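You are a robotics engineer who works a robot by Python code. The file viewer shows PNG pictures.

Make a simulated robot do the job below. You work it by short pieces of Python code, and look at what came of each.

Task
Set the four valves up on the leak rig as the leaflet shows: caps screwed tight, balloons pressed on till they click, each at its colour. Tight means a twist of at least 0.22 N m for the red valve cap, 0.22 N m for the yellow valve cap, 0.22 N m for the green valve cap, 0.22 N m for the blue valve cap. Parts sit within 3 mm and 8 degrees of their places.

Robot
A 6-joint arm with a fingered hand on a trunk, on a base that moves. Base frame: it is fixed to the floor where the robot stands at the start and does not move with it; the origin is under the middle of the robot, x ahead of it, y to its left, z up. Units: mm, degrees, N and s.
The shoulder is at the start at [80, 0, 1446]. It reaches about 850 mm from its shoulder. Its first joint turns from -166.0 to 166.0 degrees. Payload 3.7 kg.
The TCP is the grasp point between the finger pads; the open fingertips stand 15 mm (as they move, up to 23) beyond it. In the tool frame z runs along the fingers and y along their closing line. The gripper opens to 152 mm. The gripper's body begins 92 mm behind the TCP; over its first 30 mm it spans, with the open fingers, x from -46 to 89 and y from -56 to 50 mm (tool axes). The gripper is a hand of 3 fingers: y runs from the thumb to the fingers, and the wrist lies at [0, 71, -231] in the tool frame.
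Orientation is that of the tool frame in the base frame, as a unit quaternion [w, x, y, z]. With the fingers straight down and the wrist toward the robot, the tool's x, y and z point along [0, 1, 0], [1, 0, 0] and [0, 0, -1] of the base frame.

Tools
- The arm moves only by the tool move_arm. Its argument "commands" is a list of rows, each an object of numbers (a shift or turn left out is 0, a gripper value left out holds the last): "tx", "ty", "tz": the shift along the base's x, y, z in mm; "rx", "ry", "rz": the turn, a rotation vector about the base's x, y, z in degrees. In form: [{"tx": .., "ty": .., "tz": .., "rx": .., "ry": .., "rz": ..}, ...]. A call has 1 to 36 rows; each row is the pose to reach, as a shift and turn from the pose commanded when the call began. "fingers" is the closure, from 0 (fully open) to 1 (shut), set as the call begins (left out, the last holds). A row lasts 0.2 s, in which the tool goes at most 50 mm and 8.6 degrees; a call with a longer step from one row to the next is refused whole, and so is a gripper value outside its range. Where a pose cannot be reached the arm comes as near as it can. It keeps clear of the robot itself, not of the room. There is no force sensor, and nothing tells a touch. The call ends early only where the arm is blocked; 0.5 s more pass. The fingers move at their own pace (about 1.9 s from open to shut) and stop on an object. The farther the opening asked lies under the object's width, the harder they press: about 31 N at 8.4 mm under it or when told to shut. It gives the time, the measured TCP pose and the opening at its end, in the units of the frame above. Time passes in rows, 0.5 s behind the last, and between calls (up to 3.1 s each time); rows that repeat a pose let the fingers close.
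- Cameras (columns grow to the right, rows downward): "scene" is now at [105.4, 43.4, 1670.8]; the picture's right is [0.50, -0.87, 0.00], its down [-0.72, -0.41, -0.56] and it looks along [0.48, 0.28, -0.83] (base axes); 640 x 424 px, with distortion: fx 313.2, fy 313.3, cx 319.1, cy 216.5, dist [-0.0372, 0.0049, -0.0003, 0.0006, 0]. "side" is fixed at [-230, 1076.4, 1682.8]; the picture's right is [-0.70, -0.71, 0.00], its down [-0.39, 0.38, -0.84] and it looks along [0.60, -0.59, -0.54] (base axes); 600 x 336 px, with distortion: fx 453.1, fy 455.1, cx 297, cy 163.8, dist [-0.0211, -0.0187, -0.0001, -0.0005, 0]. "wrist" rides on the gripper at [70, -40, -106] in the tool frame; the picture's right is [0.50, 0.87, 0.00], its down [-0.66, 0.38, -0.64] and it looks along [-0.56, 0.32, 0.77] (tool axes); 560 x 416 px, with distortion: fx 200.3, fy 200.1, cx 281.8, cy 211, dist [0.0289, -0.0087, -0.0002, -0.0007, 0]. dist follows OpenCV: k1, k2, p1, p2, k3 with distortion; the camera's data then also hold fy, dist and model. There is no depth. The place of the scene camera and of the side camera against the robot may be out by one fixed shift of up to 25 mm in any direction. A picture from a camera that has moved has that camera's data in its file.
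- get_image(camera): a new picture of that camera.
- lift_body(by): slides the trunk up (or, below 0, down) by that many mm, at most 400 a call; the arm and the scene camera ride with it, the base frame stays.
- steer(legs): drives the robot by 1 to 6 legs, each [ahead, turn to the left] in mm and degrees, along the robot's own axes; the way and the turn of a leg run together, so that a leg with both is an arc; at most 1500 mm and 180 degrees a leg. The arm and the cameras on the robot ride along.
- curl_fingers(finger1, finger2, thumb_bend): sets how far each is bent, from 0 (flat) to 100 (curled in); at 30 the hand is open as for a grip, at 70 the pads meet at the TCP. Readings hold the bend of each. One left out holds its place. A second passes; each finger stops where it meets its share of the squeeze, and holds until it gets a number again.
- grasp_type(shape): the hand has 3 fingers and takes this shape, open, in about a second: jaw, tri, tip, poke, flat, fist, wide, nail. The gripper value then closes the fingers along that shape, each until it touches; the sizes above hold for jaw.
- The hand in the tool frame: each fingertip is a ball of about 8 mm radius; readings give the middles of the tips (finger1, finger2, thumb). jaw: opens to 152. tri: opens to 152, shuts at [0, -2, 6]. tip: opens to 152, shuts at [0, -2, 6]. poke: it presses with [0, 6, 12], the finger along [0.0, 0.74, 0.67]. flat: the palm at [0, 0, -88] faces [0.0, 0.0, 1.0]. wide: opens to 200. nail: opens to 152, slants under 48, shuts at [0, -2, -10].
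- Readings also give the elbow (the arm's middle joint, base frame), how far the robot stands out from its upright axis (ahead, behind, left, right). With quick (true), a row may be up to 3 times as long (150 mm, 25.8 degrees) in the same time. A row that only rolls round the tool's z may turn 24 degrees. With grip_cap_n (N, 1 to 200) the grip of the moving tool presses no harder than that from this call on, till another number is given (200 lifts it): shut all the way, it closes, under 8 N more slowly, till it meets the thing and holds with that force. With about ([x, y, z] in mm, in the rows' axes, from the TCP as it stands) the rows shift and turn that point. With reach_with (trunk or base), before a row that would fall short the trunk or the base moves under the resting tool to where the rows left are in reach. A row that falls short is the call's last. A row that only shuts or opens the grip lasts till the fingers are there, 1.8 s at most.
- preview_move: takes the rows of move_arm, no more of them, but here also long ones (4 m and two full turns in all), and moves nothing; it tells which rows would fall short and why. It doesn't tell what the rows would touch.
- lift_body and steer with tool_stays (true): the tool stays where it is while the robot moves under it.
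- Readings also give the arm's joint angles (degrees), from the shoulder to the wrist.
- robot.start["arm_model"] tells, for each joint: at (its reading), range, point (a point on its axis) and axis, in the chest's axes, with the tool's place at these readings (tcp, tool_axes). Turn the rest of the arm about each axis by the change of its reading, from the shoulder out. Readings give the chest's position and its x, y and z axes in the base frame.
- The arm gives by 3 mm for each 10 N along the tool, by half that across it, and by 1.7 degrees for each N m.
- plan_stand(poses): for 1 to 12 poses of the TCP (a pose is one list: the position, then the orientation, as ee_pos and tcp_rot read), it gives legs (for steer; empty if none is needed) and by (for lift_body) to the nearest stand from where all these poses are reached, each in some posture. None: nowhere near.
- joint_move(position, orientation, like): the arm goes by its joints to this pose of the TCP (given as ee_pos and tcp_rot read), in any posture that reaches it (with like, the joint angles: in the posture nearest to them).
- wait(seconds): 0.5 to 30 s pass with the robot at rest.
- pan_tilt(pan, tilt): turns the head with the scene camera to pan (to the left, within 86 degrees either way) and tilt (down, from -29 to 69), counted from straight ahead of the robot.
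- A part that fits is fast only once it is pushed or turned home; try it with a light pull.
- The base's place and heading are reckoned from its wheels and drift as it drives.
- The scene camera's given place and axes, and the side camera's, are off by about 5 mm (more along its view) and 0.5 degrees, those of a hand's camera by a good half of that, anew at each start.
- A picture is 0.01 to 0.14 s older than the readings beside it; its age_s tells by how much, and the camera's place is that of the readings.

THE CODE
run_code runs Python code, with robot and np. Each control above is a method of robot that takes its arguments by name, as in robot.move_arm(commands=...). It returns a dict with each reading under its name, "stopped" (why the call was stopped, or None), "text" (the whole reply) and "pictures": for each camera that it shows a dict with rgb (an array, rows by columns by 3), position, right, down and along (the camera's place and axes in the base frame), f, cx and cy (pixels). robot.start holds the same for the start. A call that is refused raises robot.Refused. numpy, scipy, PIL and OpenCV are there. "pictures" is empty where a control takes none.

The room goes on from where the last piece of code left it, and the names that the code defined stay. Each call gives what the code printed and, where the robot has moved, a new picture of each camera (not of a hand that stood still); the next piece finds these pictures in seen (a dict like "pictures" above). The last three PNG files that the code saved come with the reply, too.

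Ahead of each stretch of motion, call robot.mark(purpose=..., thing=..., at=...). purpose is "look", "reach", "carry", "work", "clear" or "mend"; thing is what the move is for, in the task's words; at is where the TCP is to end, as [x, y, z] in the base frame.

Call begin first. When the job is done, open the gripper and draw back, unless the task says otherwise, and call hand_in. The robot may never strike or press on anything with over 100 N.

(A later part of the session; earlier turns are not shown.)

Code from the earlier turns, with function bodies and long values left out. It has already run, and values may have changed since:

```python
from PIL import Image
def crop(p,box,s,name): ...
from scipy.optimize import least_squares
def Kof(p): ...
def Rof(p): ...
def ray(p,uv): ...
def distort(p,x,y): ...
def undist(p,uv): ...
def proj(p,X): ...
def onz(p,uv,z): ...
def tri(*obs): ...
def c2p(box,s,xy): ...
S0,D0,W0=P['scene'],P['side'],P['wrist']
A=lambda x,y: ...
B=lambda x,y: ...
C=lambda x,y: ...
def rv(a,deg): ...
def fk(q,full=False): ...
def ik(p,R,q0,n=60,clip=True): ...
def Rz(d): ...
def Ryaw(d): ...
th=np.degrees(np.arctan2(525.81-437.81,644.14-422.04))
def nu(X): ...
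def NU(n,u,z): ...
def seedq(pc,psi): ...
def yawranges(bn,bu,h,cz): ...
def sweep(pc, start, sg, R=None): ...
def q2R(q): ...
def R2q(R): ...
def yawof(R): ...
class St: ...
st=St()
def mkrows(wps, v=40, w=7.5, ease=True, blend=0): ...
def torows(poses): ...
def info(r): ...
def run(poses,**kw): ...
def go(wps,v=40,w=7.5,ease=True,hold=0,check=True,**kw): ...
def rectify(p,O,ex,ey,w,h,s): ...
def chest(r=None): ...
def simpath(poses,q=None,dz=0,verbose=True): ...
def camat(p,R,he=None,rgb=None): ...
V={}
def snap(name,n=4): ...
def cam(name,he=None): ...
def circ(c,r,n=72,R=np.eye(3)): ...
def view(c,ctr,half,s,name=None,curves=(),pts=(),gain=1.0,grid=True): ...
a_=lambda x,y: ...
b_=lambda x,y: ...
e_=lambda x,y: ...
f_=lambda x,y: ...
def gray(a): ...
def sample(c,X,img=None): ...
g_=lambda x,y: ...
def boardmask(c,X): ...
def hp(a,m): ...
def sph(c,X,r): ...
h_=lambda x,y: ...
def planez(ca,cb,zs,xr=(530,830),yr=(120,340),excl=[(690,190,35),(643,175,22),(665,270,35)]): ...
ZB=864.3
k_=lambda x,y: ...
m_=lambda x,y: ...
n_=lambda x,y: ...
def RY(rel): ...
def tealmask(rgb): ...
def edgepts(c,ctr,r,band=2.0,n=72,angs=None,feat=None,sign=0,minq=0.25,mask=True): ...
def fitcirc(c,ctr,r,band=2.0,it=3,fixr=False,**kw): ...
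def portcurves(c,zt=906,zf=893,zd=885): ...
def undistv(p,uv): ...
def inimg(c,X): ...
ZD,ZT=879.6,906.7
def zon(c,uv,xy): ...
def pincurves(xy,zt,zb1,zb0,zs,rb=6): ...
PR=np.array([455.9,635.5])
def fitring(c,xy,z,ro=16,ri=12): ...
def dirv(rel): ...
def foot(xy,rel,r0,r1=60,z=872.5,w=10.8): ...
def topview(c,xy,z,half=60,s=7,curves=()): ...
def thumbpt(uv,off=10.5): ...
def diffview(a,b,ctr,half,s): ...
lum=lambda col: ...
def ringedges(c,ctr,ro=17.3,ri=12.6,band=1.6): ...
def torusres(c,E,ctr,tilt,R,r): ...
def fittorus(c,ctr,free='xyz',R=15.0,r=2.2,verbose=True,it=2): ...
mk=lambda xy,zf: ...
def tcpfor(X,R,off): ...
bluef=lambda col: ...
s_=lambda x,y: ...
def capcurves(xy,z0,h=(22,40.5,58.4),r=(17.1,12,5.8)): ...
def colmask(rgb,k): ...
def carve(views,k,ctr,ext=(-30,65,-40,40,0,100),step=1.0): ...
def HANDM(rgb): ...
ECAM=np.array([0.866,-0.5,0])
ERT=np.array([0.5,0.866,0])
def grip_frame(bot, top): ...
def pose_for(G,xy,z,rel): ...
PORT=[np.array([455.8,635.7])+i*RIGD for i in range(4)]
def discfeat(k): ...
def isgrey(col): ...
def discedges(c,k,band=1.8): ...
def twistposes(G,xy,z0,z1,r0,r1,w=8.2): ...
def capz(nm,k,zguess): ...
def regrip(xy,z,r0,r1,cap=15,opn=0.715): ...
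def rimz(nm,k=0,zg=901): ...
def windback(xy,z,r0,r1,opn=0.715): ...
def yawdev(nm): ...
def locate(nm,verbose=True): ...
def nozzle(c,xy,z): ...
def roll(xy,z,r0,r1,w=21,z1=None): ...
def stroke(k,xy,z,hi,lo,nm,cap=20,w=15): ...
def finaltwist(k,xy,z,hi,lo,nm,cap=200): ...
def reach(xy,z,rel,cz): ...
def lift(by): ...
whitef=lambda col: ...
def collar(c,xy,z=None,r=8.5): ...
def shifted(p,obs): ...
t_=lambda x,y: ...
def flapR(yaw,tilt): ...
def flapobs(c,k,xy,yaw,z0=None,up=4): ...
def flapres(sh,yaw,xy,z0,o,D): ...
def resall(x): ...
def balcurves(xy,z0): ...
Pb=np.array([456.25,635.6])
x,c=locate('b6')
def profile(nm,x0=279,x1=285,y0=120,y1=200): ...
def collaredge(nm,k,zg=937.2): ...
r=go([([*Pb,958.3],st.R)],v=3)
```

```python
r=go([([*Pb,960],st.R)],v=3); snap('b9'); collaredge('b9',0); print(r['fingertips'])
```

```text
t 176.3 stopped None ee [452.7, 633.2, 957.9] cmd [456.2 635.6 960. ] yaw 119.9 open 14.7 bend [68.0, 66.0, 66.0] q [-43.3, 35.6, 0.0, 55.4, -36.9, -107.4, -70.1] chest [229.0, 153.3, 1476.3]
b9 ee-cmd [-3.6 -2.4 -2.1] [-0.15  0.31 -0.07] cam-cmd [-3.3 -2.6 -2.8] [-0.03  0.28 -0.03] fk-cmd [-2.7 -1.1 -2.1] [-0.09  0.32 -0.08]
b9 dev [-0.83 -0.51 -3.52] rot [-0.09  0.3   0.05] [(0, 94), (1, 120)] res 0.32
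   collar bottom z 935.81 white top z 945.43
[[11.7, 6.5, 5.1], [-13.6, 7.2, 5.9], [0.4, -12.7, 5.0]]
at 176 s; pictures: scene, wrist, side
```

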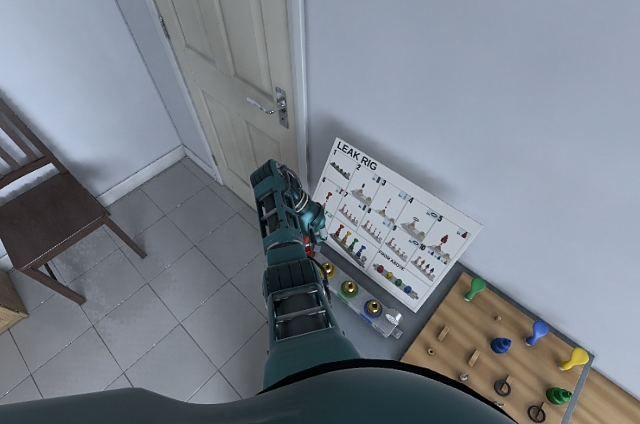

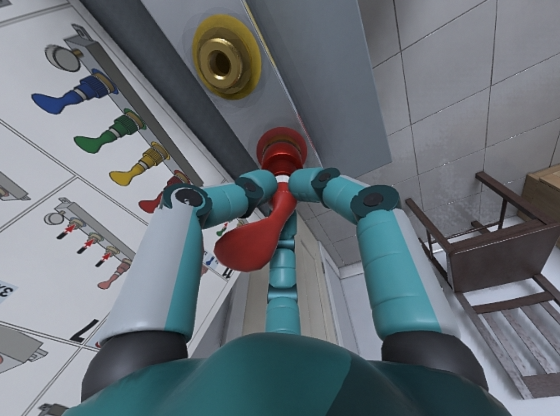

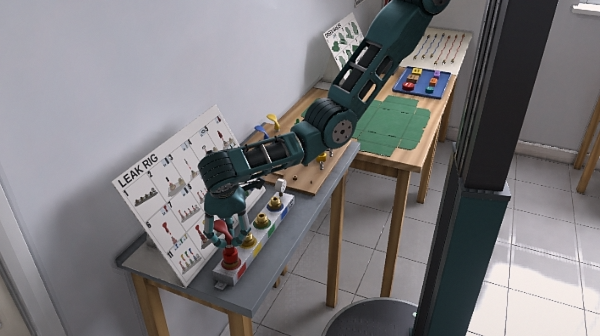

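```python
def fitcyl(c,xy,r,z0,z1,feat,sign,band=2.5):
    xy=np.array(xy,float)
    for it in range(4):
        a0=np.degrees(np.arctan2(*(c['position'][:2]-xy)[::-1]));b=band if it<2 else 1.2
        E=np.vstack([edgepts(c,[*xy,z0],r,b,angs=a0+np.arange(-85,86,6),feat=feat,sign=sign,minq=.4),edgepts(c,[*xy,z1],r,b,angs=a0+180+np.arange(-85,86,6),feat=feat,sign=sign,minq=.4)])
        s=least_squares(lambda x:np.hypot(E[:,0]-x[0],E[:,1]-x[1])-x[2],[*xy,r],loss='cauchy',f_scale=0.25);xy=s.x[:2]
    print('  cyl',xy.round(2),'r %.2f'%s.x[2],len(E),'res %.2f'%np.median(abs(s.fun)));return xy
findspring=lambda c,xy:fitcyl(c,xy,5.2,ZB+.5,ZB+24.3,whitef,1)
findpin=lambda c,xy:fitcyl(c,xy,5.5,875,884.3,lambda col:-col.min(-1),1)
for nm in ('h2','h3','h4'): findspring(cam(nm),[564.5,237.5])
for nm in ('n1','n2'): findpin(cam(nm),[615,256.5])
SP={2:tri((cam('h1'),b_(826,123)),(cam('h3'),g_(862,172)))[0]};print(SP,nu(onz(cam('h3'),g_(862,172),ZB+24.3)))
cc=cam('c1');print('sp3',nu(onz(cc,(550.5,64.5),ZB+24.3)),'sp2',nu(onz(cc,(520,168.5),ZB+24.3)),'capY',nu(onz(cc,(543.5,144.7),ZB+58.4)))
print('sp4',nu(onz(S0,C(838,663),896)),'sp3',nu(onz(S0,C(628,640),896)))
robot.mark(purpose='clear',thing='red balloon',at=[*(Pb-45*dirv(0)),990])
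wp=[([*(Pb-6*dirv(0)),968],RY(120)),([*(Pb-22*dirv(0)),978],RY(120)),([*(Pb-55*dirv(0)),985],RY(125))]
poses=[(np.array([*Pb,957]),st.R)]*2; p0=st.p.copy(); st.p=poses[-1][0]; poses+=mkrows(wp,v=18); st.p=p0
bad,Q=simpath(poses)
if not bad: r=run(poses,fingers=0.68); snap('b10')
```

```text
cyl [565.83 237.03] r 5.66 58 res 0.18
  cyl [565.58 235.52] r 5.64 47 res 0.16
  cyl [565.54 236.11] r 5.79 47 res 0.12
  cyl [616.33 255.12] r 5.45 51 res 0.14
  cyl [616.66 255.62] r 5.55 52 res 0.06
{2: array([595.538, 155.741, 891.635])} [611.816 -74.914 888.6  ]
sp3 [ 612.064 -161.747  888.6  ] sp2 [614.032 -75.679 888.6  ] capY [ 634.855 -126.871  922.7  ]
sp4 [ 612.641 -232.009  896.   ] sp3 [ 611.367 -145.907  896.   ]
bad [(5, 6.4), (6, 9.7)] min [ -49.   28.    0.   55.  -40. -115.  -77.] max [ -43.   36.    0.   74.  -37. -107.  -70.] end [ -49.   28.    0.   74.  -40. -115.  -77.]
at 176 s; pictures: none, as the robot has not moved
```

```python
def relof(R): return (yawof(R)-th)%360
def feas(p,rel,q,cz=None):
    cp,cR=chest()
    if cz is not None: cp=np.array([cp[0],cp[1],cz])
    q2,e=ik(cR.T@(p-cp),cR.T@RY(rel),q,25); return (e<0.5 and q2[5]>-113 and q2[6]>-170 and q2[3]>14),q2
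def plan(wps,v=42,w=8.0):
    # wps: (pos, rel). Smooth path; yaw is bent where the wrist could not follow.
    for scale in (1,0.85,0.7,0.55):
        poses=mkrows([(p,RY(r)) for p,r in wps],np.array(v)*scale,w*scale*0.95)
        P_=np.array([p for p,R in poses]);rel=np.array([relof(R) for p,R in poses]);q=np.array(st.last['joint angles']);lo=np.full(len(rel),-1e3);hi=np.full(len(rel),1e3)
        for i in range(len(rel)):
            for d in [0]+[s*k for k in range(2,60,2) for s in (1,-1)]:
                ok,q2=feas(P_[i],rel[i]+d,q)
                if ok: break
            else: raise RuntimeError(f'no yaw at row {i} {nu(P_[i])}')
            q=q2
            if d>0: lo[i]=rel[i]+d
            if d<0: hi[i]=rel[i]+d
        for i in range(len(rel)):
            k=np.abs(np.arange(len(rel))-i)*w*0.8; rel=np.maximum(rel,lo[i]-k); rel=np.minimum(rel,hi[i]+k)
        full=np.r_[relof(st.R),rel]
        if np.abs(np.diff(full)).max()<=8.4 and abs(rel[-1]-wps[-1][1])<0.5:
            poses=[(p,RY(r)) for p,r in zip(P_,rel)];bad,Q=simpath(poses,verbose=False)
            if not bad: return poses
    raise RuntimeError(f'plan failed {rel.round()}')
def fly(wps,v=42,pre=0,**kw):
    poses=[(st.p,st.R)]*pre+plan(wps,v); print('rows',len(poses),[int(round(relof(R))) for p,R in poses]); return run(poses,**kw)
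r=run([(np.array([*Pb,957]),st.R)]*2,fingers=0.68)
r=fly([([*(Pb-6*dirv(0)),967],120),([*(Pb-24*dirv(0)),973],123),([*(Pb-58*dirv(0)),975],135)],v=20); snap('b10')
SP2=NU(612.3,-75,0)[:2]
robot.mark(purpose='reach',thing='spring for the yellow valve',at=[*SP2,891])
r=fly([(NU(590,330,975),140),(NU(590,60,975),108),([*SP2,955],82),([*SP2,925],80)],v=[45,45,40,20],fingers=0.84); snap('s1')
xy=findspring(cam('s1'),SP2)
view('s1',(282,175),(40,35),9,'a.png',curves=[circ([*xy,ZB],5.4),circ([*xy,ZB+24.3],5.4)])
view('b10',(250,230),(90,110),4,'b.png')
```

```text
t 177.2 stopped None ee [455.0, 635.6, 957.4] cmd [456.2 635.6 957. ] yaw 119.8 open 26.2 bend [65.0, 64.0, 63.0] q [-43.3, 35.9, 0.0, 54.8, -36.9, -106.9, -69.8] chest [227.9, 154.9, 1476.9]
rows 5 [120, 122, 127, 132, 135]
t 178.7 stopped None ee [399.8, 613.0, 975.5] cmd [402.3 614.2 975. ] yaw 135.0 open 49.0 bend [57.0, 57.0, 57.0] q [-50.3, 25.9, 0.0, 76.6, -40.9, -111.0, -84.3] chest [227.5, 154.6, 1476.9]
b10 ee-cmd [-2.5 -1.2  0.5] [ 0.06 -0.1  -0.03] cam-cmd [-2.6 -0.8  1.1] [ 0.01 -0.09  0.14] fk-cmd [-1.2  0.7  2. ] [0.1  0.   0.12]
rows 15 [136, 138, 138, 133, 128, 124, 119, 114, 109, 102, 95, 88, 82, 81, 80]
t 182.2 stopped None ee [593.6, 153.5, 927.5] cmd [596.9 155.8 925. ] yaw 80.0 open 23.8 bend [64.0, 64.0, 64.0] q [29.7, -1.8, 0.0, 104.5, -39.7, -95.5, -103.6] chest [226.6, 154.4, 1476.5]
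s1 ee-cmd [-3.3 -2.3  2.5] [ 0.2   0.25 -0.02] cam-cmd [-3.7 -2.1  1.2] [ 0.14  0.27 -0.01] fk-cmd [-2.  -0.3  1.7] [0.14 0.24 0.07]
  cyl [595.85 156.65] r 5.41 58 res 0.29
a.png origin (242, 140) scale 9
b.png origin (160, 120) scale 4
at 182 s; pictures: scene, wrist, side, a.png, b.png
```

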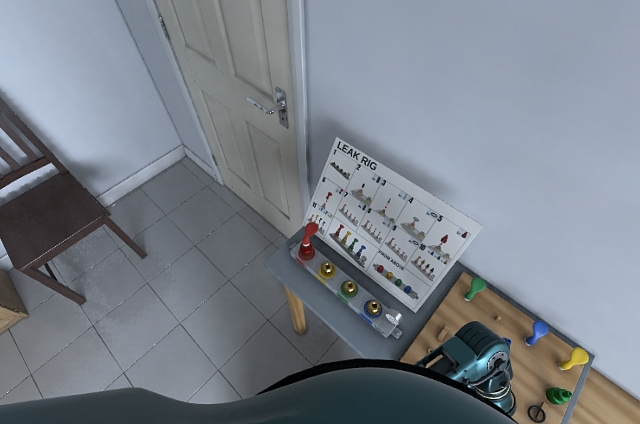

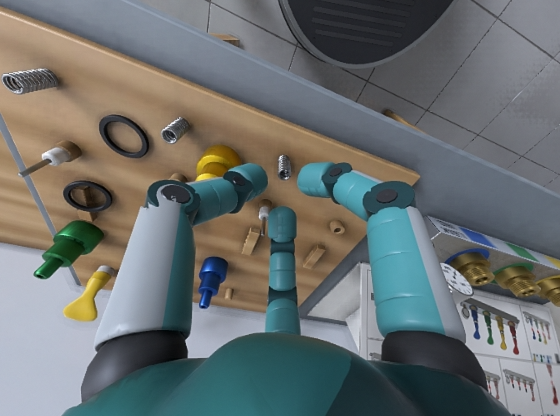

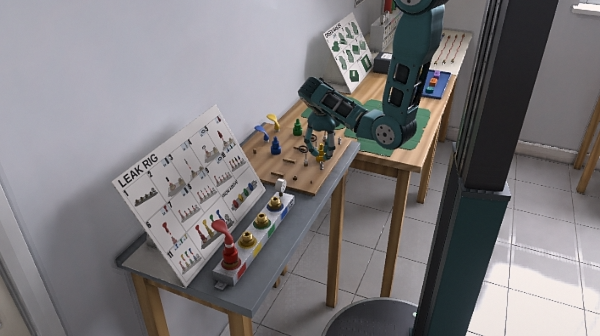

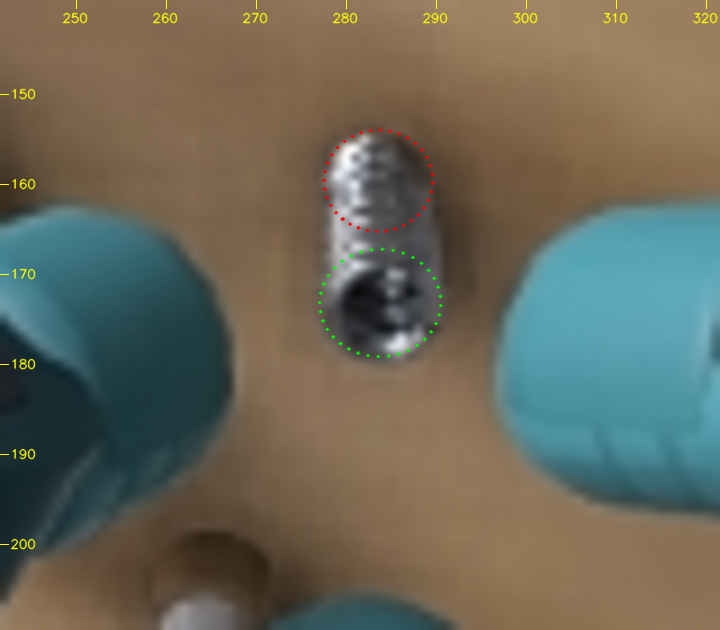

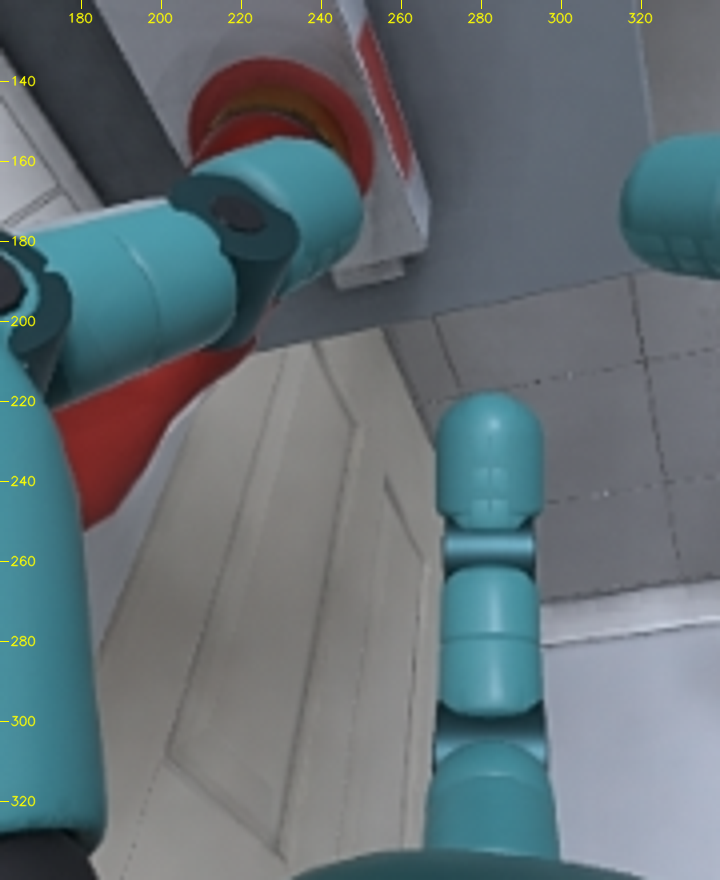

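```python
def pick(xy,z,nm,cap=7,v=18):
    go([([*xy,z],st.R)],v=v); snap(nm+'a',2)
    r=run([(st.p,st.R)]*2,fingers=1.0,grip_cap_n=cap); snap(nm+'b',2); print(r['fingertips'])
def toport(k,rel,zh,zlift,ztr=985,xy=None,**kw):
    xy=PORT[k] if xy is None else xy
    s=nu(st.p);e=nu([*xy,0]);r0=relof(st.R)
    wps=[(np.array([*st.p[:2],zlift]),r0)]
    a=np.array([s[0]+(630-s[0])*0.3,s[1]+50]);b=np.array([e[0]-15,e[1]-45])
    L=np.linalg.norm(b-a)+130
    wps+=[(NU(*a,ztr-8),r0+(rel-r0)*60/L),(NU(*b,ztr),r0+(rel-r0)*(L-35)/L),(np.array([*xy,zh+14]),rel),(np.array([*xy,zh]),rel)]
    return fly(wps,v=[18,38,45,32,14],**kw)
def portxy(nm,k):
    x,c=locate(nm); f=fitcirc(cam(nm),[*PORT[k],ZD],24.35,2.5,fixr=True); print('  port direct',f[0][:2],'by rig',PORT[k]-x[:2]); return f[0][:2]
pick(xy,890.5,'s2')
robot.mark(purpose='carry',thing='spring to the yellow port',at=[*PORT[1],923.5])
r=toport(1,180,950,915); snap('s3'); pxy=portxy('s3',1)
Image.fromarray(np.hstack([view(n,(282,180),(30,45),7,gain=1.3,curves=[circ(V[n]['p']-[0,0,26.2],5.4),circ(V[n]['p']-[0,0,1.9],5.4)]) for n in ('s2a','s2b','s3')])).save('a.png')
```

```text
t 183.2 stopped None ee [593.9, 154.7, 891.2] cmd [595.8 156.7 890.5] yaw 80.0 open 23.8 bend [64.0, 64.0, 64.0] q [29.5, -2.0, 0.0, 97.0, -39.5, -89.7, -98.5] chest [226.6, 154.7, 1476.5]
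s2a ee-cmd [-1.9 -2.   0.7] [ 0.2   0.25 -0.02] cam-cmd [-2.2 -2.5  1.4] [0.08 0.08 0.  ] fk-cmd [-1.5 -0.1  0.7] [0.15 0.23 0.03]
t 184.7 stopped None ee [593.8, 154.6, 891.3] cmd [595.8 156.7 890.5] yaw 80.0 open 8.3 bend [68.0, 69.0, 68.0] q [29.5, -2.0, 0.0, 97.1, -39.5, -89.7, -98.5] chest [226.7, 154.6, 1476.4]
s2b ee-cmd [-2.  -2.1  0.8] [ 0.22  0.14 -0.02] cam-cmd [-2.3 -2.6  1.5] [0.09 0.06 0.01] fk-cmd [-1.  -0.1  1.1] [0.16 0.13 0.03]
[[10.4, 6.0, 5.8], [-9.4, 5.7, 7.1], [0.3, -9.4, 5.0]]
rows 18 [80, 81, 87, 93, 100, 108, 115, 123, 130, 137, 145, 152, 159, 167, 173, 178, 180, 180]
t 188.8 stopped None ee [482.3, 559.3, 951.6] cmd [484.6 561.1 950. ] yaw -180.0 open 7.5 bend [68.0, 69.0, 68.0] q [-35.6, 10.1, 0.0, 95.1, -29.6, -77.8, -132.5] chest [226.3, 154.3, 1476.5]
s3 ee-cmd [-2.3 -1.8  1.6] [ 0.03 -0.16 -0.01] cam-cmd [-2.8 -2.9  0.5] [-0.13 -0.18 -0.08] fk-cmd [-1.2 -0.   0.9] [-0.07 -0.17  0.03]
s3 dev [-0.91 -0.41  0.18] rot [-0.05 -0.17  0.13] [(0, 12), (1, 83), (2, 120)] res 0.31
  port direct [485.419 561.452] by rig [485.514 561.486]
at 189 s; pictures: scene, wrist, side, a.png
```

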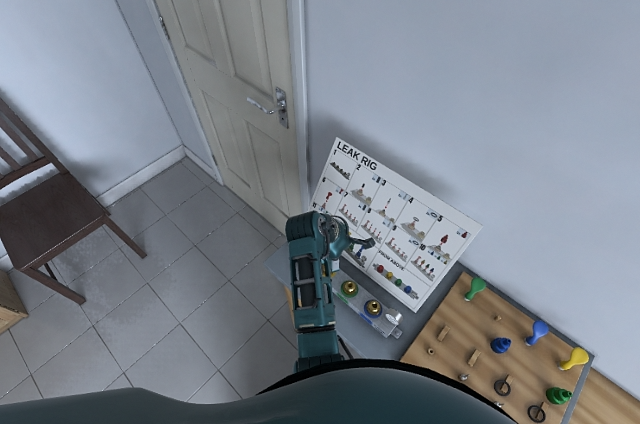

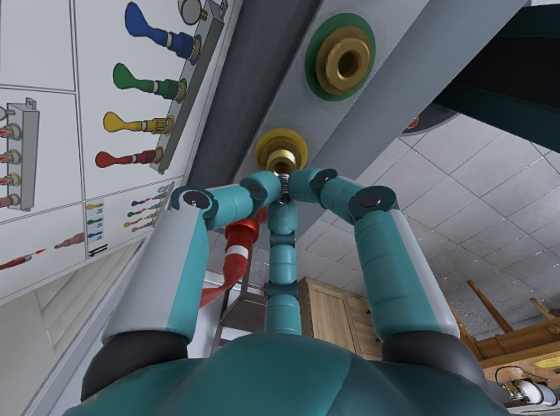

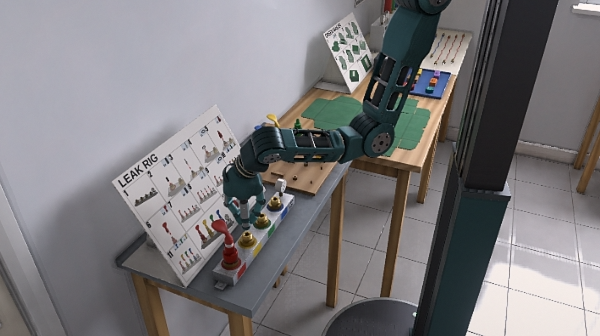

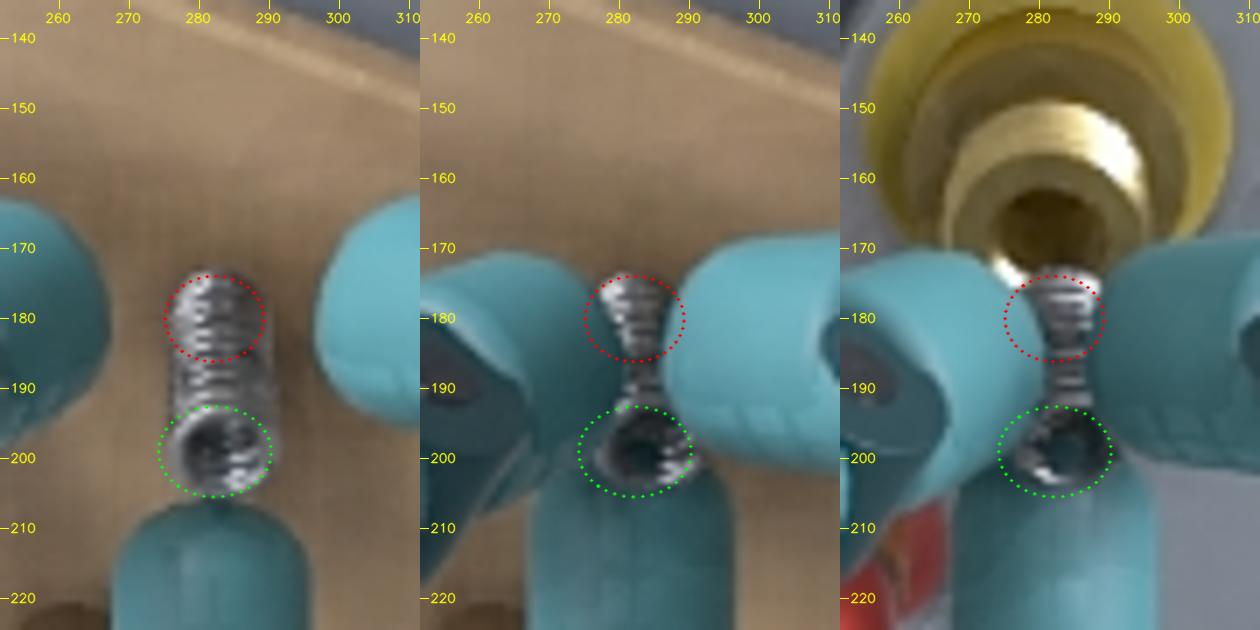

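```python
def drop(k,pxy,off,z,zmid,zup,nm,opn,what):
    t=(np.array([*pxy,0])-st.R@(off[0]*ECAM+off[1]*ERT))[:2]
    go([([*t,zmid],st.R),([*t,z],st.R)],v=[10,6]); snap(nm+'a',2); x,c=locate(nm+'a')
    if x[2]>1.8: print('BLOCKED?'); return False
    robot.mark(purpose='clear',thing=what,at=[*t,zup])
    run([(st.p,st.R)]*3+mkrows([([*t,zup],st.R)],v=20),fingers=opn); snap(nm+'b',2); return True
ok=drop(1,pxy,(0.5,0.9),923.5,939,958,'s4',0.84,'spring in the yellow port')
def portview(nm,k,half=(30,40),s=8,pin=False):
    x,c=locate(nm,False);xy=PORT[k]
    cu=[circ([*xy,ZT],7),circ([*xy,916.7],5.3)]+([circ([*xy,926.7],5.5),circ([*xy,949.7],1.6)] if pin else [])
    return view(c,[*xy,915],half,s,gain=1.3,curves=cu)
Image.fromarray(np.hstack([portview('s4a',1),portview(list(V)[-1],1)])).save('a.png')
c=cam('s1');print('sp3',nu(onz(c,(168,135.5),ZB+24.3)),'sp4',nu(onz(c,(12,83),ZB+24.3)))
```

```text
t 190.0 stopped None ee [482.3, 561.0, 924.6] cmd [485.6 562.5 923.5] yaw -180.0 open 7.5 bend [68.0, 69.0, 68.0] q [-35.6, 9.9, 0.0, 89.6, -30.3, -72.9, -129.5] chest [226.5, 154.7, 1476.5]
s4a ee-cmd [-3.3 -1.5  1.1] [ 0.03 -0.16 -0.01] cam-cmd [-3.3 -1.9  0.6] [-0.07 -0.2  -0.18] fk-cmd [-2.1 -0.5  0.9] [-0.05 -0.09 -0.03]
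s4a dev [-1.04 -0.38 -0.01] rot [-0.02 -0.18  0.12] [(0, 36), (1, 61), (2, 91)] res 0.32
t 192.5 stopped None ee [483.6, 560.5, 960.2] cmd [485.6 562.5 958. ] yaw -180.0 open 24.1 bend [64.0, 64.0, 64.0] q [-35.6, 10.5, 0.0, 96.5, -29.4, -79.3, -133.3] chest [226.5, 154.8, 1476.5]
s4b ee-cmd [-2.  -2.   2.2] [ 0.19 -0.13 -0.01] cam-cmd [-3.7 -2.1  1.9] [-0.02 -0.19 -0.1 ] fk-cmd [-1.9  0.   1.9] [ 0.05 -0.15 -0.02]
sp3 [ 611.668 -160.279  888.6  ] sp4 [ 610.612 -246.832  888.6  ]
at 193 s; pictures: scene, wrist, side, a.png
```

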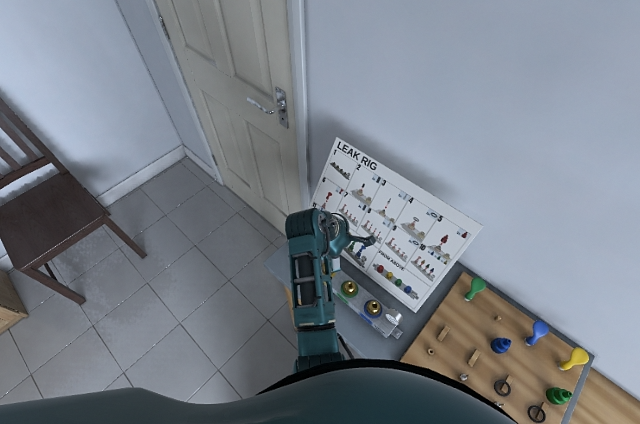

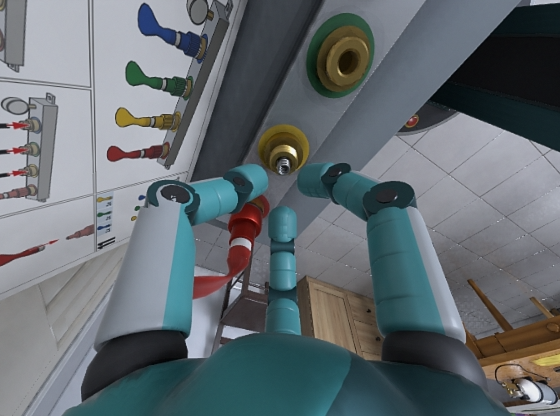

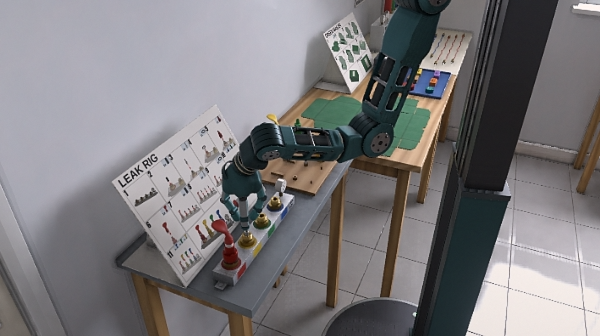

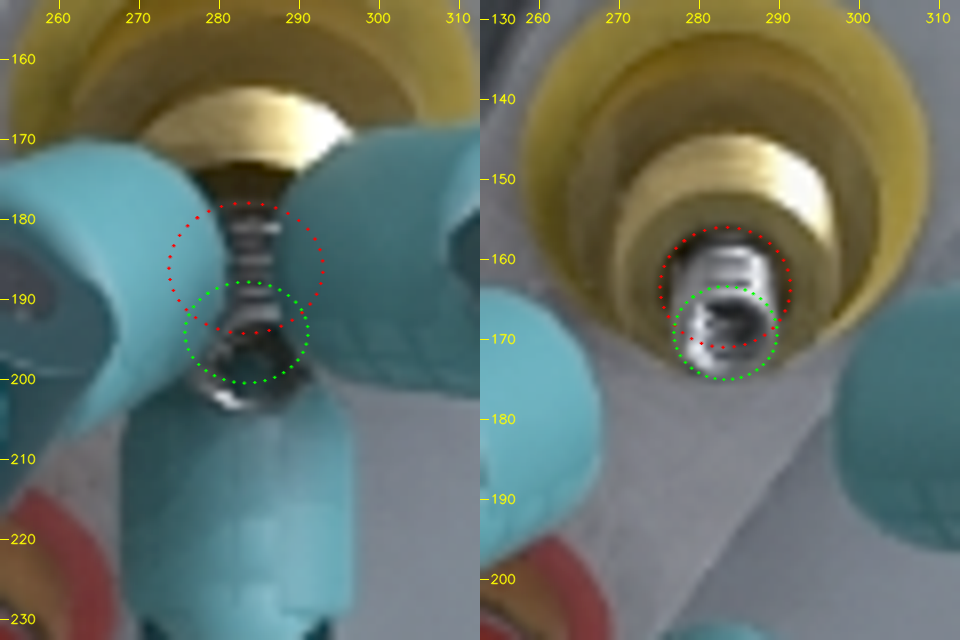

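```python
def toboard(xy,rel,zh,ztr=980,zup=None,**kw):
    s=nu(st.p);e=nu([*xy,0]);r0=relof(st.R)
    a=np.array([s[0]-14,s[1]-45]);b=np.array([e[0]+(630-e[0])*0.25,e[1]+55]);L=np.linalg.norm(b-a)+120
    wps=([] if zup is None else [(np.array([*st.p[:2],zup]),r0)])
    wps+=[(NU(*a,ztr),r0+(rel-r0)*30/L),(NU(*b,ztr-3),r0+(rel-r0)*(L-55)/L),(np.array([*xy,max(zh+22,950)]),rel),(np.array([*xy,zh]),rel)]
    return fly(wps,v=([] if zup is None else [25])+[35,45,35,18],**kw)
SP3=NU(611.8,-161,0)[:2]
robot.mark(purpose='reach',thing='spring for the green valve',at=[*SP3,891])
r=toboard(SP3,58,925); snap('s5'); xy=findspring(cam('s5'),SP3)
view('s5',(282,175),(60,45),6,'a.png',curves=[circ([*xy,ZB],5.4),circ([*xy,ZB+24.3],5.4)])
```

```text
rows 20 [178, 173, 166, 159, 151, 144, 137, 130, 122, 115, 108, 101, 94, 86, 79, 72, 65, 58, 58, 58]
t 197.0 stopped None ee [626.3, 73.9, 927.0] cmd [628.1  75.7 925. ] yaw 58.1 open 24.2 bend [64.0, 64.0, 64.0] q [43.6, 8.7, 0.0, 91.8, -40.3, -98.8, -96.0] chest [226.5, 154.7, 1476.5]
s5 ee-cmd [-1.8 -1.8  2. ] [ 0.23 -0.02  0.06] cam-cmd [-2.7 -2.1  1.6] [ 0.25  0.1  -0.04] fk-cmd [-0.1  0.5  1.7] [0.27 0.03 0.12]
  cyl [626.02  75.49] r 5.27 58 res 0.23
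a.png origin (222, 130) scale 6
at 197 s; pictures: scene, wrist, side, a.png
```

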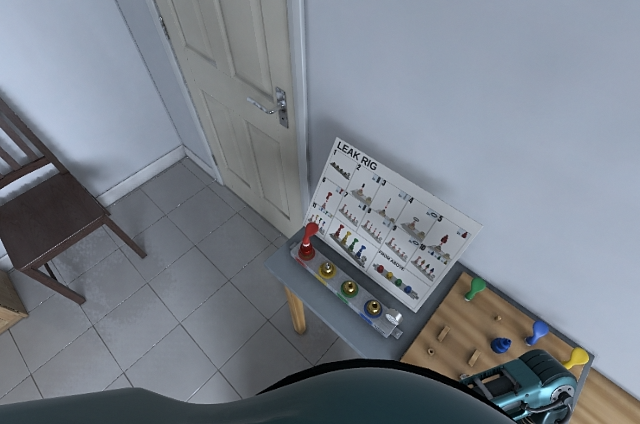

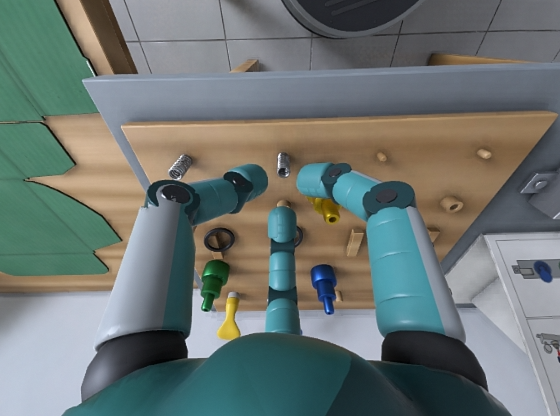

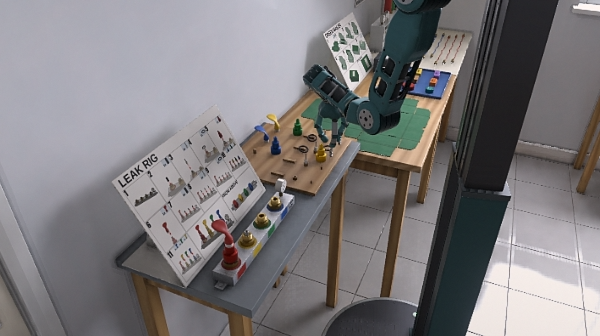

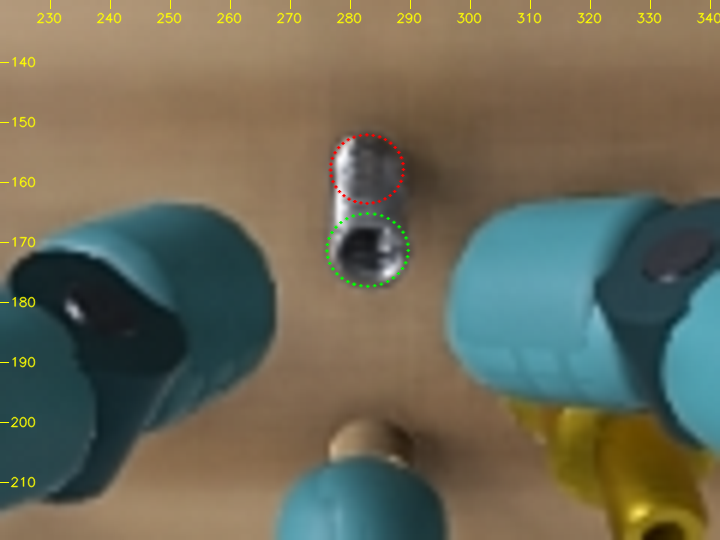

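```python
def springviews(names): Image.fromarray(np.hstack([view(n,(282,180),(26,36),8,gain=1.3,curves=[circ(V[n]['p']-[0,0,26.2],5.4),circ(V[n]['p']-[0,0,1.9],5.4)]) for n in names])).save('a.png')
pick(xy+[0.3,0.1],890.5,'s6')
robot.mark(purpose='carry',thing='spring to the green port',at=[*PORT[2],923.5])
r=toport(2,130,950,948,xy=PORT[2]+[0.8,0.3]); snap('s7'); pxy=portxy('s7',2)
springviews(('s6a','s6b','s7'))
```

```text
t 198.0 stopped None ee [624.4, 74.1, 892.4] cmd [626.3  75.6 890.5] yaw 58.1 open 24.2 bend [64.0, 64.0, 64.0] q [43.6, 8.5, 0.0, 84.5, -39.9, -93.0, -91.1] chest [226.4, 154.7, 1476.5]
s6a ee-cmd [-1.9 -1.5  1.9] [ 0.23 -0.02  0.06] cam-cmd [-1.9 -0.1  0.4] [0.21 0.28 0.01] fk-cmd [0.2 0.4 1.5] [ 0.15 -0.03  0.11]
t 199.4 stopped None ee [624.6, 74.1, 892.6] cmd [626.3  75.6 890.5] yaw 58.1 open 7.9 bend [68.0, 69.0, 68.0] q [43.6, 8.5, 0.0, 84.5, -39.8, -93.1, -91.1] chest [226.7, 154.6, 1476.4]
s6b ee-cmd [-1.7 -1.5  2.1] [ 0.23 -0.02  0.06] cam-cmd [-1.8 -0.1  0.6] [0.21 0.25 0.  ] fk-cmd [-0.1  0.9  1.3] [0.27 0.03 0.05]
[[11.6, 5.7, 5.5], [-8.7, 5.1, 5.9], [-0.2, -11.0, 6.0]]
rows 16 [58, 58, 58, 60, 66, 73, 81, 88, 96, 103, 111, 118, 125, 129, 130, 130]
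t 203.1 stopped None ee [511.3, 485.5, 951.7] cmd [514.2 486.8 950. ] yaw 130.0 open 8.9 bend [68.0, 69.0, 68.0] q [-29.7, 9.9, 0.0, 95.5, -41.3, -103.2, -98.2] chest [226.5, 154.5, 1476.5]
s7 ee-cmd [-2.9 -1.3  1.7] [ 0.1   0.06 -0.02] cam-cmd [-2.7 -2.   2.9] [ 0.01 -0.03  0.05] fk-cmd [-1.5 -0.2  1.4] [ 0.07 -0.06  0.08]
s7 dev [-0.03  0.03  0.44] rot [0.07 0.02 0.21] [(0, 78), (1, 20), (2, 80), (3, 98)] res 0.33
  port direct [513.542 486.244] by rig [513.43  486.433]
at 203 s; pictures: scene, wrist, side, a.png
```

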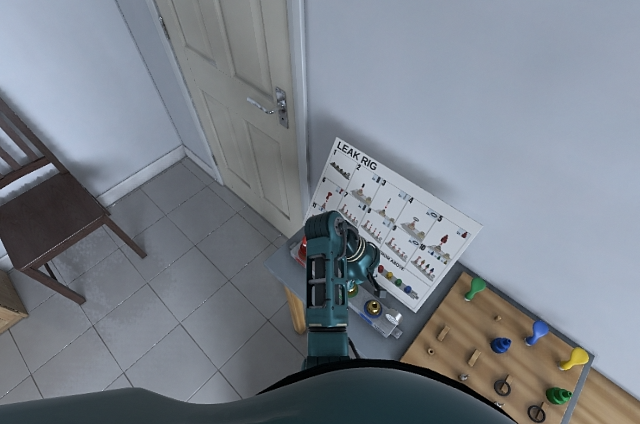

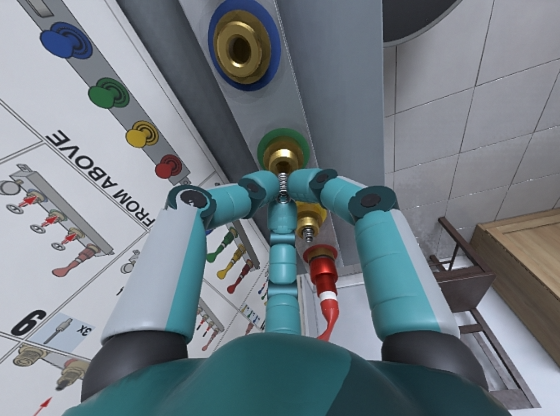

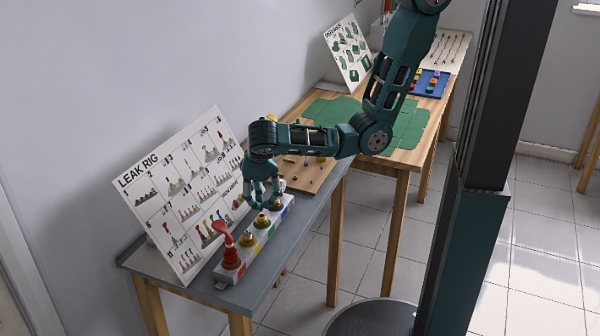

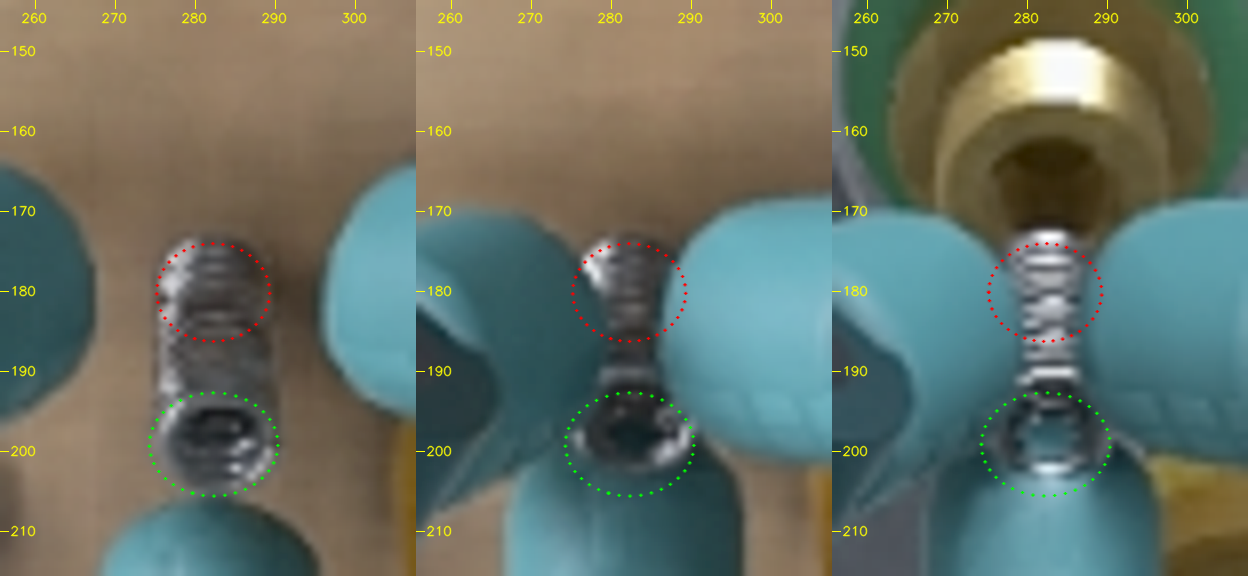

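```python
ok=drop(2,pxy,(1.1,0.3),923.5,939,958,'s8',0.84,'spring in the green port')
Image.fromarray(np.hstack([portview('s8a',2),portview(list(V)[-1],2)])).save('a.png')
```

```text
t 204.6 stopped None ee [511.6, 485.5, 923.8] cmd [513.8 487.4 923.5] yaw 130.0 open 8.9 bend [68.0, 69.0, 68.0] q [-29.8, 9.5, 0.0, 90.1, -40.5, -98.9, -94.3] chest [226.5, 154.8, 1476.5]
s8a ee-cmd [-2.2 -1.9  0.3] [ 0.1   0.06 -0.02] cam-cmd [-1.5 -1.9  0.6] [ 0.1  -0.01 -0.01] fk-cmd [-2.  -0.5  0.6] [0.06 0.02 0.12]
s8a dev [ 0.08  0.18 -0.33] rot [0.11 0.03 0.16] [(0, 77), (1, 51), (2, 61), (3, 90)] res 0.37
t 207.0 stopped None ee [511.0, 486.2, 960.3] cmd [513.8 487.4 958. ] yaw 130.0 open 24.4 bend [64.0, 64.0, 63.0] q [-29.8, 10.1, 0.0, 96.9, -41.6, -104.5, -99.2] chest [226.5, 154.7, 1476.5]
s8b ee-cmd [-2.8 -1.2  2.3] [ 0.26  0.02 -0.02] cam-cmd [-2.7 -1.8  2.3] [ 0.11 -0.08 -0.08] fk-cmd [-1.6 -0.6  1.1] [ 0.05 -0.08  0.04]
at 207 s; pictures: scene, wrist, side, a.png
```

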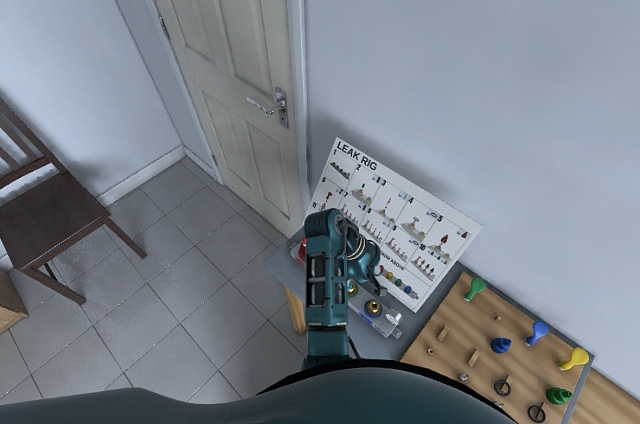

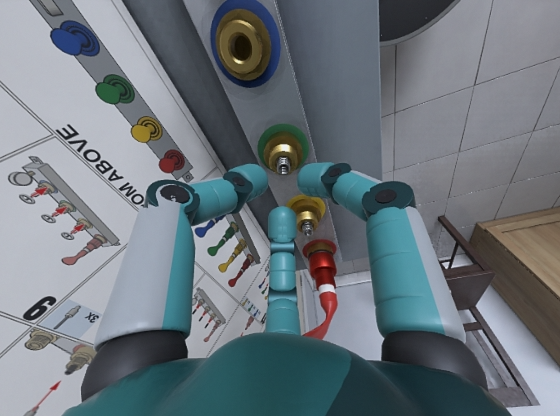

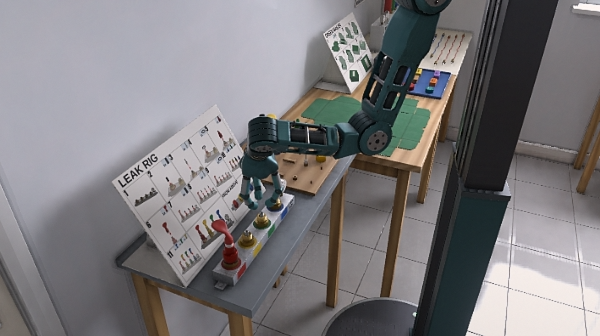

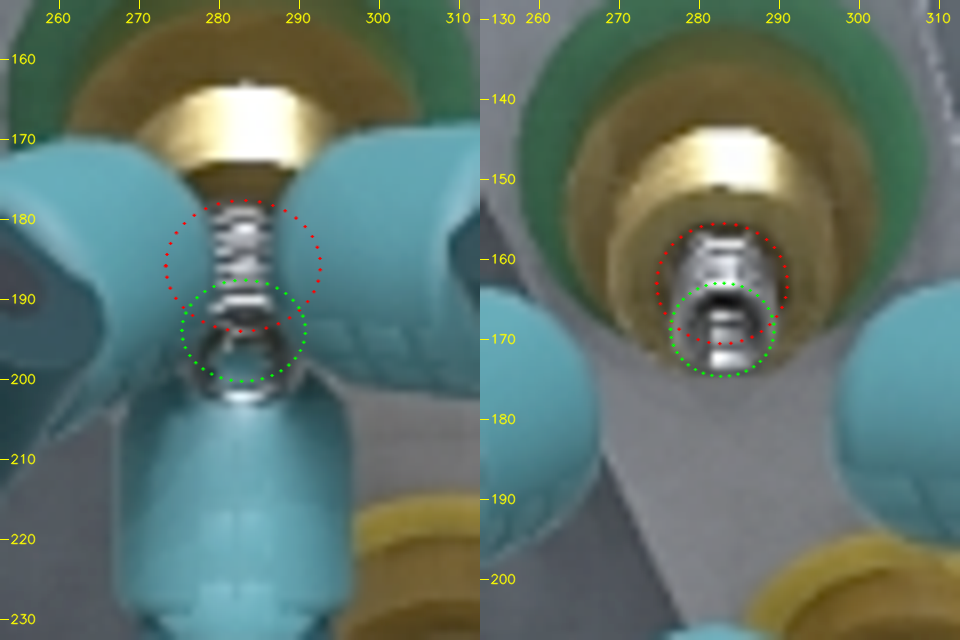

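```python
SP4=NU(610.3,-247.8,0)[:2]
robot.mark(purpose='reach',thing='spring for the blue valve',at=[*SP4,891])
r=toboard(SP4,108,925); snap('s9'); xy=findspring(cam('s9'),SP4)
view('s9',(282,175),(40,35),7,'a.png',curves=[circ([*xy,ZB],5.4),circ([*xy,ZB+24.3],5.4)])
```

```text
rows 15 [130, 129, 127, 125, 123, 121, 119, 117, 115, 113, 111, 109, 108, 108, 108]
t 210.4 stopped None ee [656.2, -6.6, 926.4] cmd [658.7  -5.6 925. ] yaw 108.0 open 24.4 bend [64.0, 64.0, 63.0] q [59.9, 9.2, 0.0, 91.0, -17.6, -64.3, -152.6] chest [226.4, 154.9, 1476.5]
s9 ee-cmd [-2.5 -1.   1.4] [-0.01  0.36  0.01] cam-cmd [-3.3 -2.1  1.2] [ 0.05  0.37 -0.04] fk-cmd [-1.  -0.1  1.1] [ 0.03  0.29 -0.07]
  cyl [659.18  -6.55] r 5.20 58 res 0.31
a.png origin (242, 140) scale 7
at 210 s; pictures: scene, wrist, side, a.png
```

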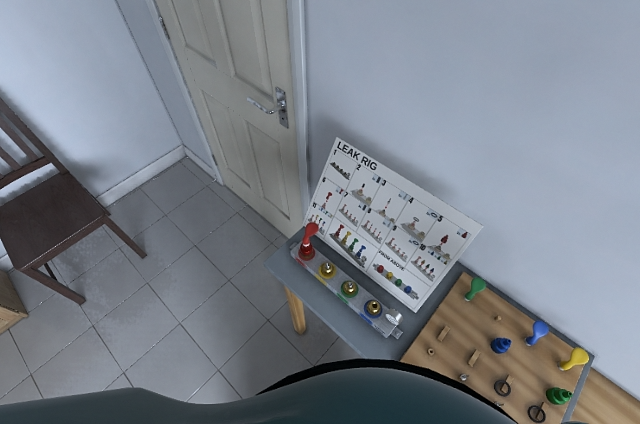

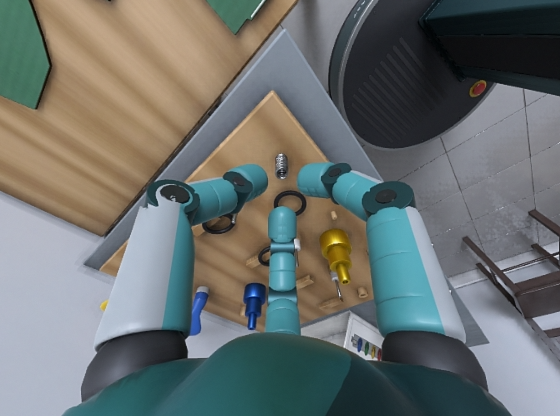

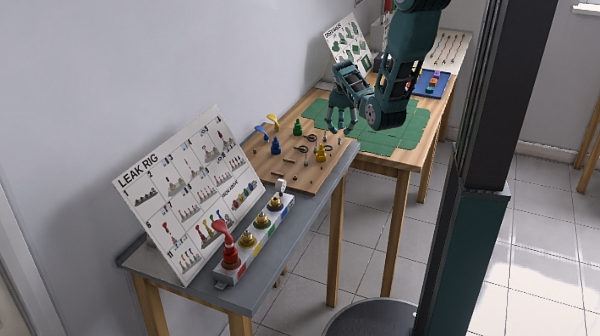

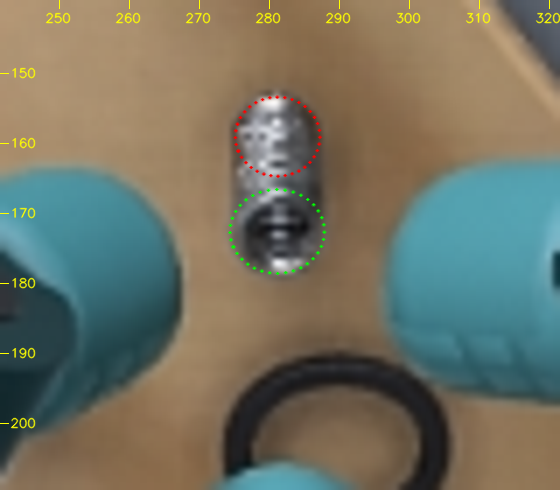

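```python
pick(xy,890.5,'s10')
robot.mark(purpose='carry',thing='spring to the blue port',at=[*PORT[3],923.5])
r=toport(3,160,950,925); snap('s11'); pxy=portxy('s11',3)
springviews(('s10a','s10b','s11'))
view('s11',(290,100),(70,70),6,'b.png',gain=1.2)
```

```text
t 211.4 stopped None ee [655.4, -8.1, 890.9] cmd [659.2  -6.6 890.5] yaw 108.0 open 24.4 bend [64.0, 64.0, 63.0] q [60.0, 9.5, 0.0, 82.9, -18.8, -56.9, -150.0] chest [226.7, 154.4, 1476.5]
s10a ee-cmd [-3.8 -1.5  0.4] [0.1  0.4  0.01] cam-cmd [-2.6 -2.6  0.5] [-0.09  0.32 -0.09] fk-cmd [-1.1  0.3  0.1] [ 0.12  0.32 -0.01]
t 212.9 stopped None ee [655.2, -7.8, 891.1] cmd [659.2  -6.6 890.5] yaw 108.0 open 7.7 bend [69.0, 68.0, 68.0] q [59.9, 9.5, 0.0, 83.0, -18.9, -57.0, -149.9] chest [226.7, 154.6, 1476.4]
s10b ee-cmd [-4.  -1.2  0.6] [-0.01  0.36  0.01] cam-cmd [-2.7 -2.3  0.7] [-0.11  0.28 -0.1 ] fk-cmd [-0.7  0.6  0.5] [ 0.07  0.31 -0.02]
[[9.6, 6.3, 5.7], [-9.7, 5.8, 5.4], [-0.2, -11.5, 6.6]]
rows 15 [108, 108, 110, 114, 119, 124, 130, 135, 141, 146, 152, 157, 159, 160, 160]
t 216.3 stopped None ee [541.2, 411.5, 950.6] cmd [542.2 411.8 950. ] yaw -200.2 open 7.7 bend [69.0, 68.0, 68.0] q [-15.8, -3.4, 0.0, 111.4, -29.3, -80.5, -133.7] chest [226.2, 154.3, 1476.5]
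s11 ee-cmd [-1.  -0.3  0.6] [-0.24  0.08 -0.16] cam-cmd [-3.3 -1.   1.2] [-0.13  0.09 -0.18] fk-cmd [-0.9  1.1  0.5] [-0.12  0.07 -0.04]
s11 dev [-0.2   0.89  0.02] rot [-0.18  0.09  0.09] [(0, 38), (1, 37), (3, 64)] res 0.32
  port direct [542.569 411.112] by rig [542.399 410.949]
b.png origin (220, 30) scale 6
at 216 s; pictures: scene, wrist, side, a.png, b.png
```

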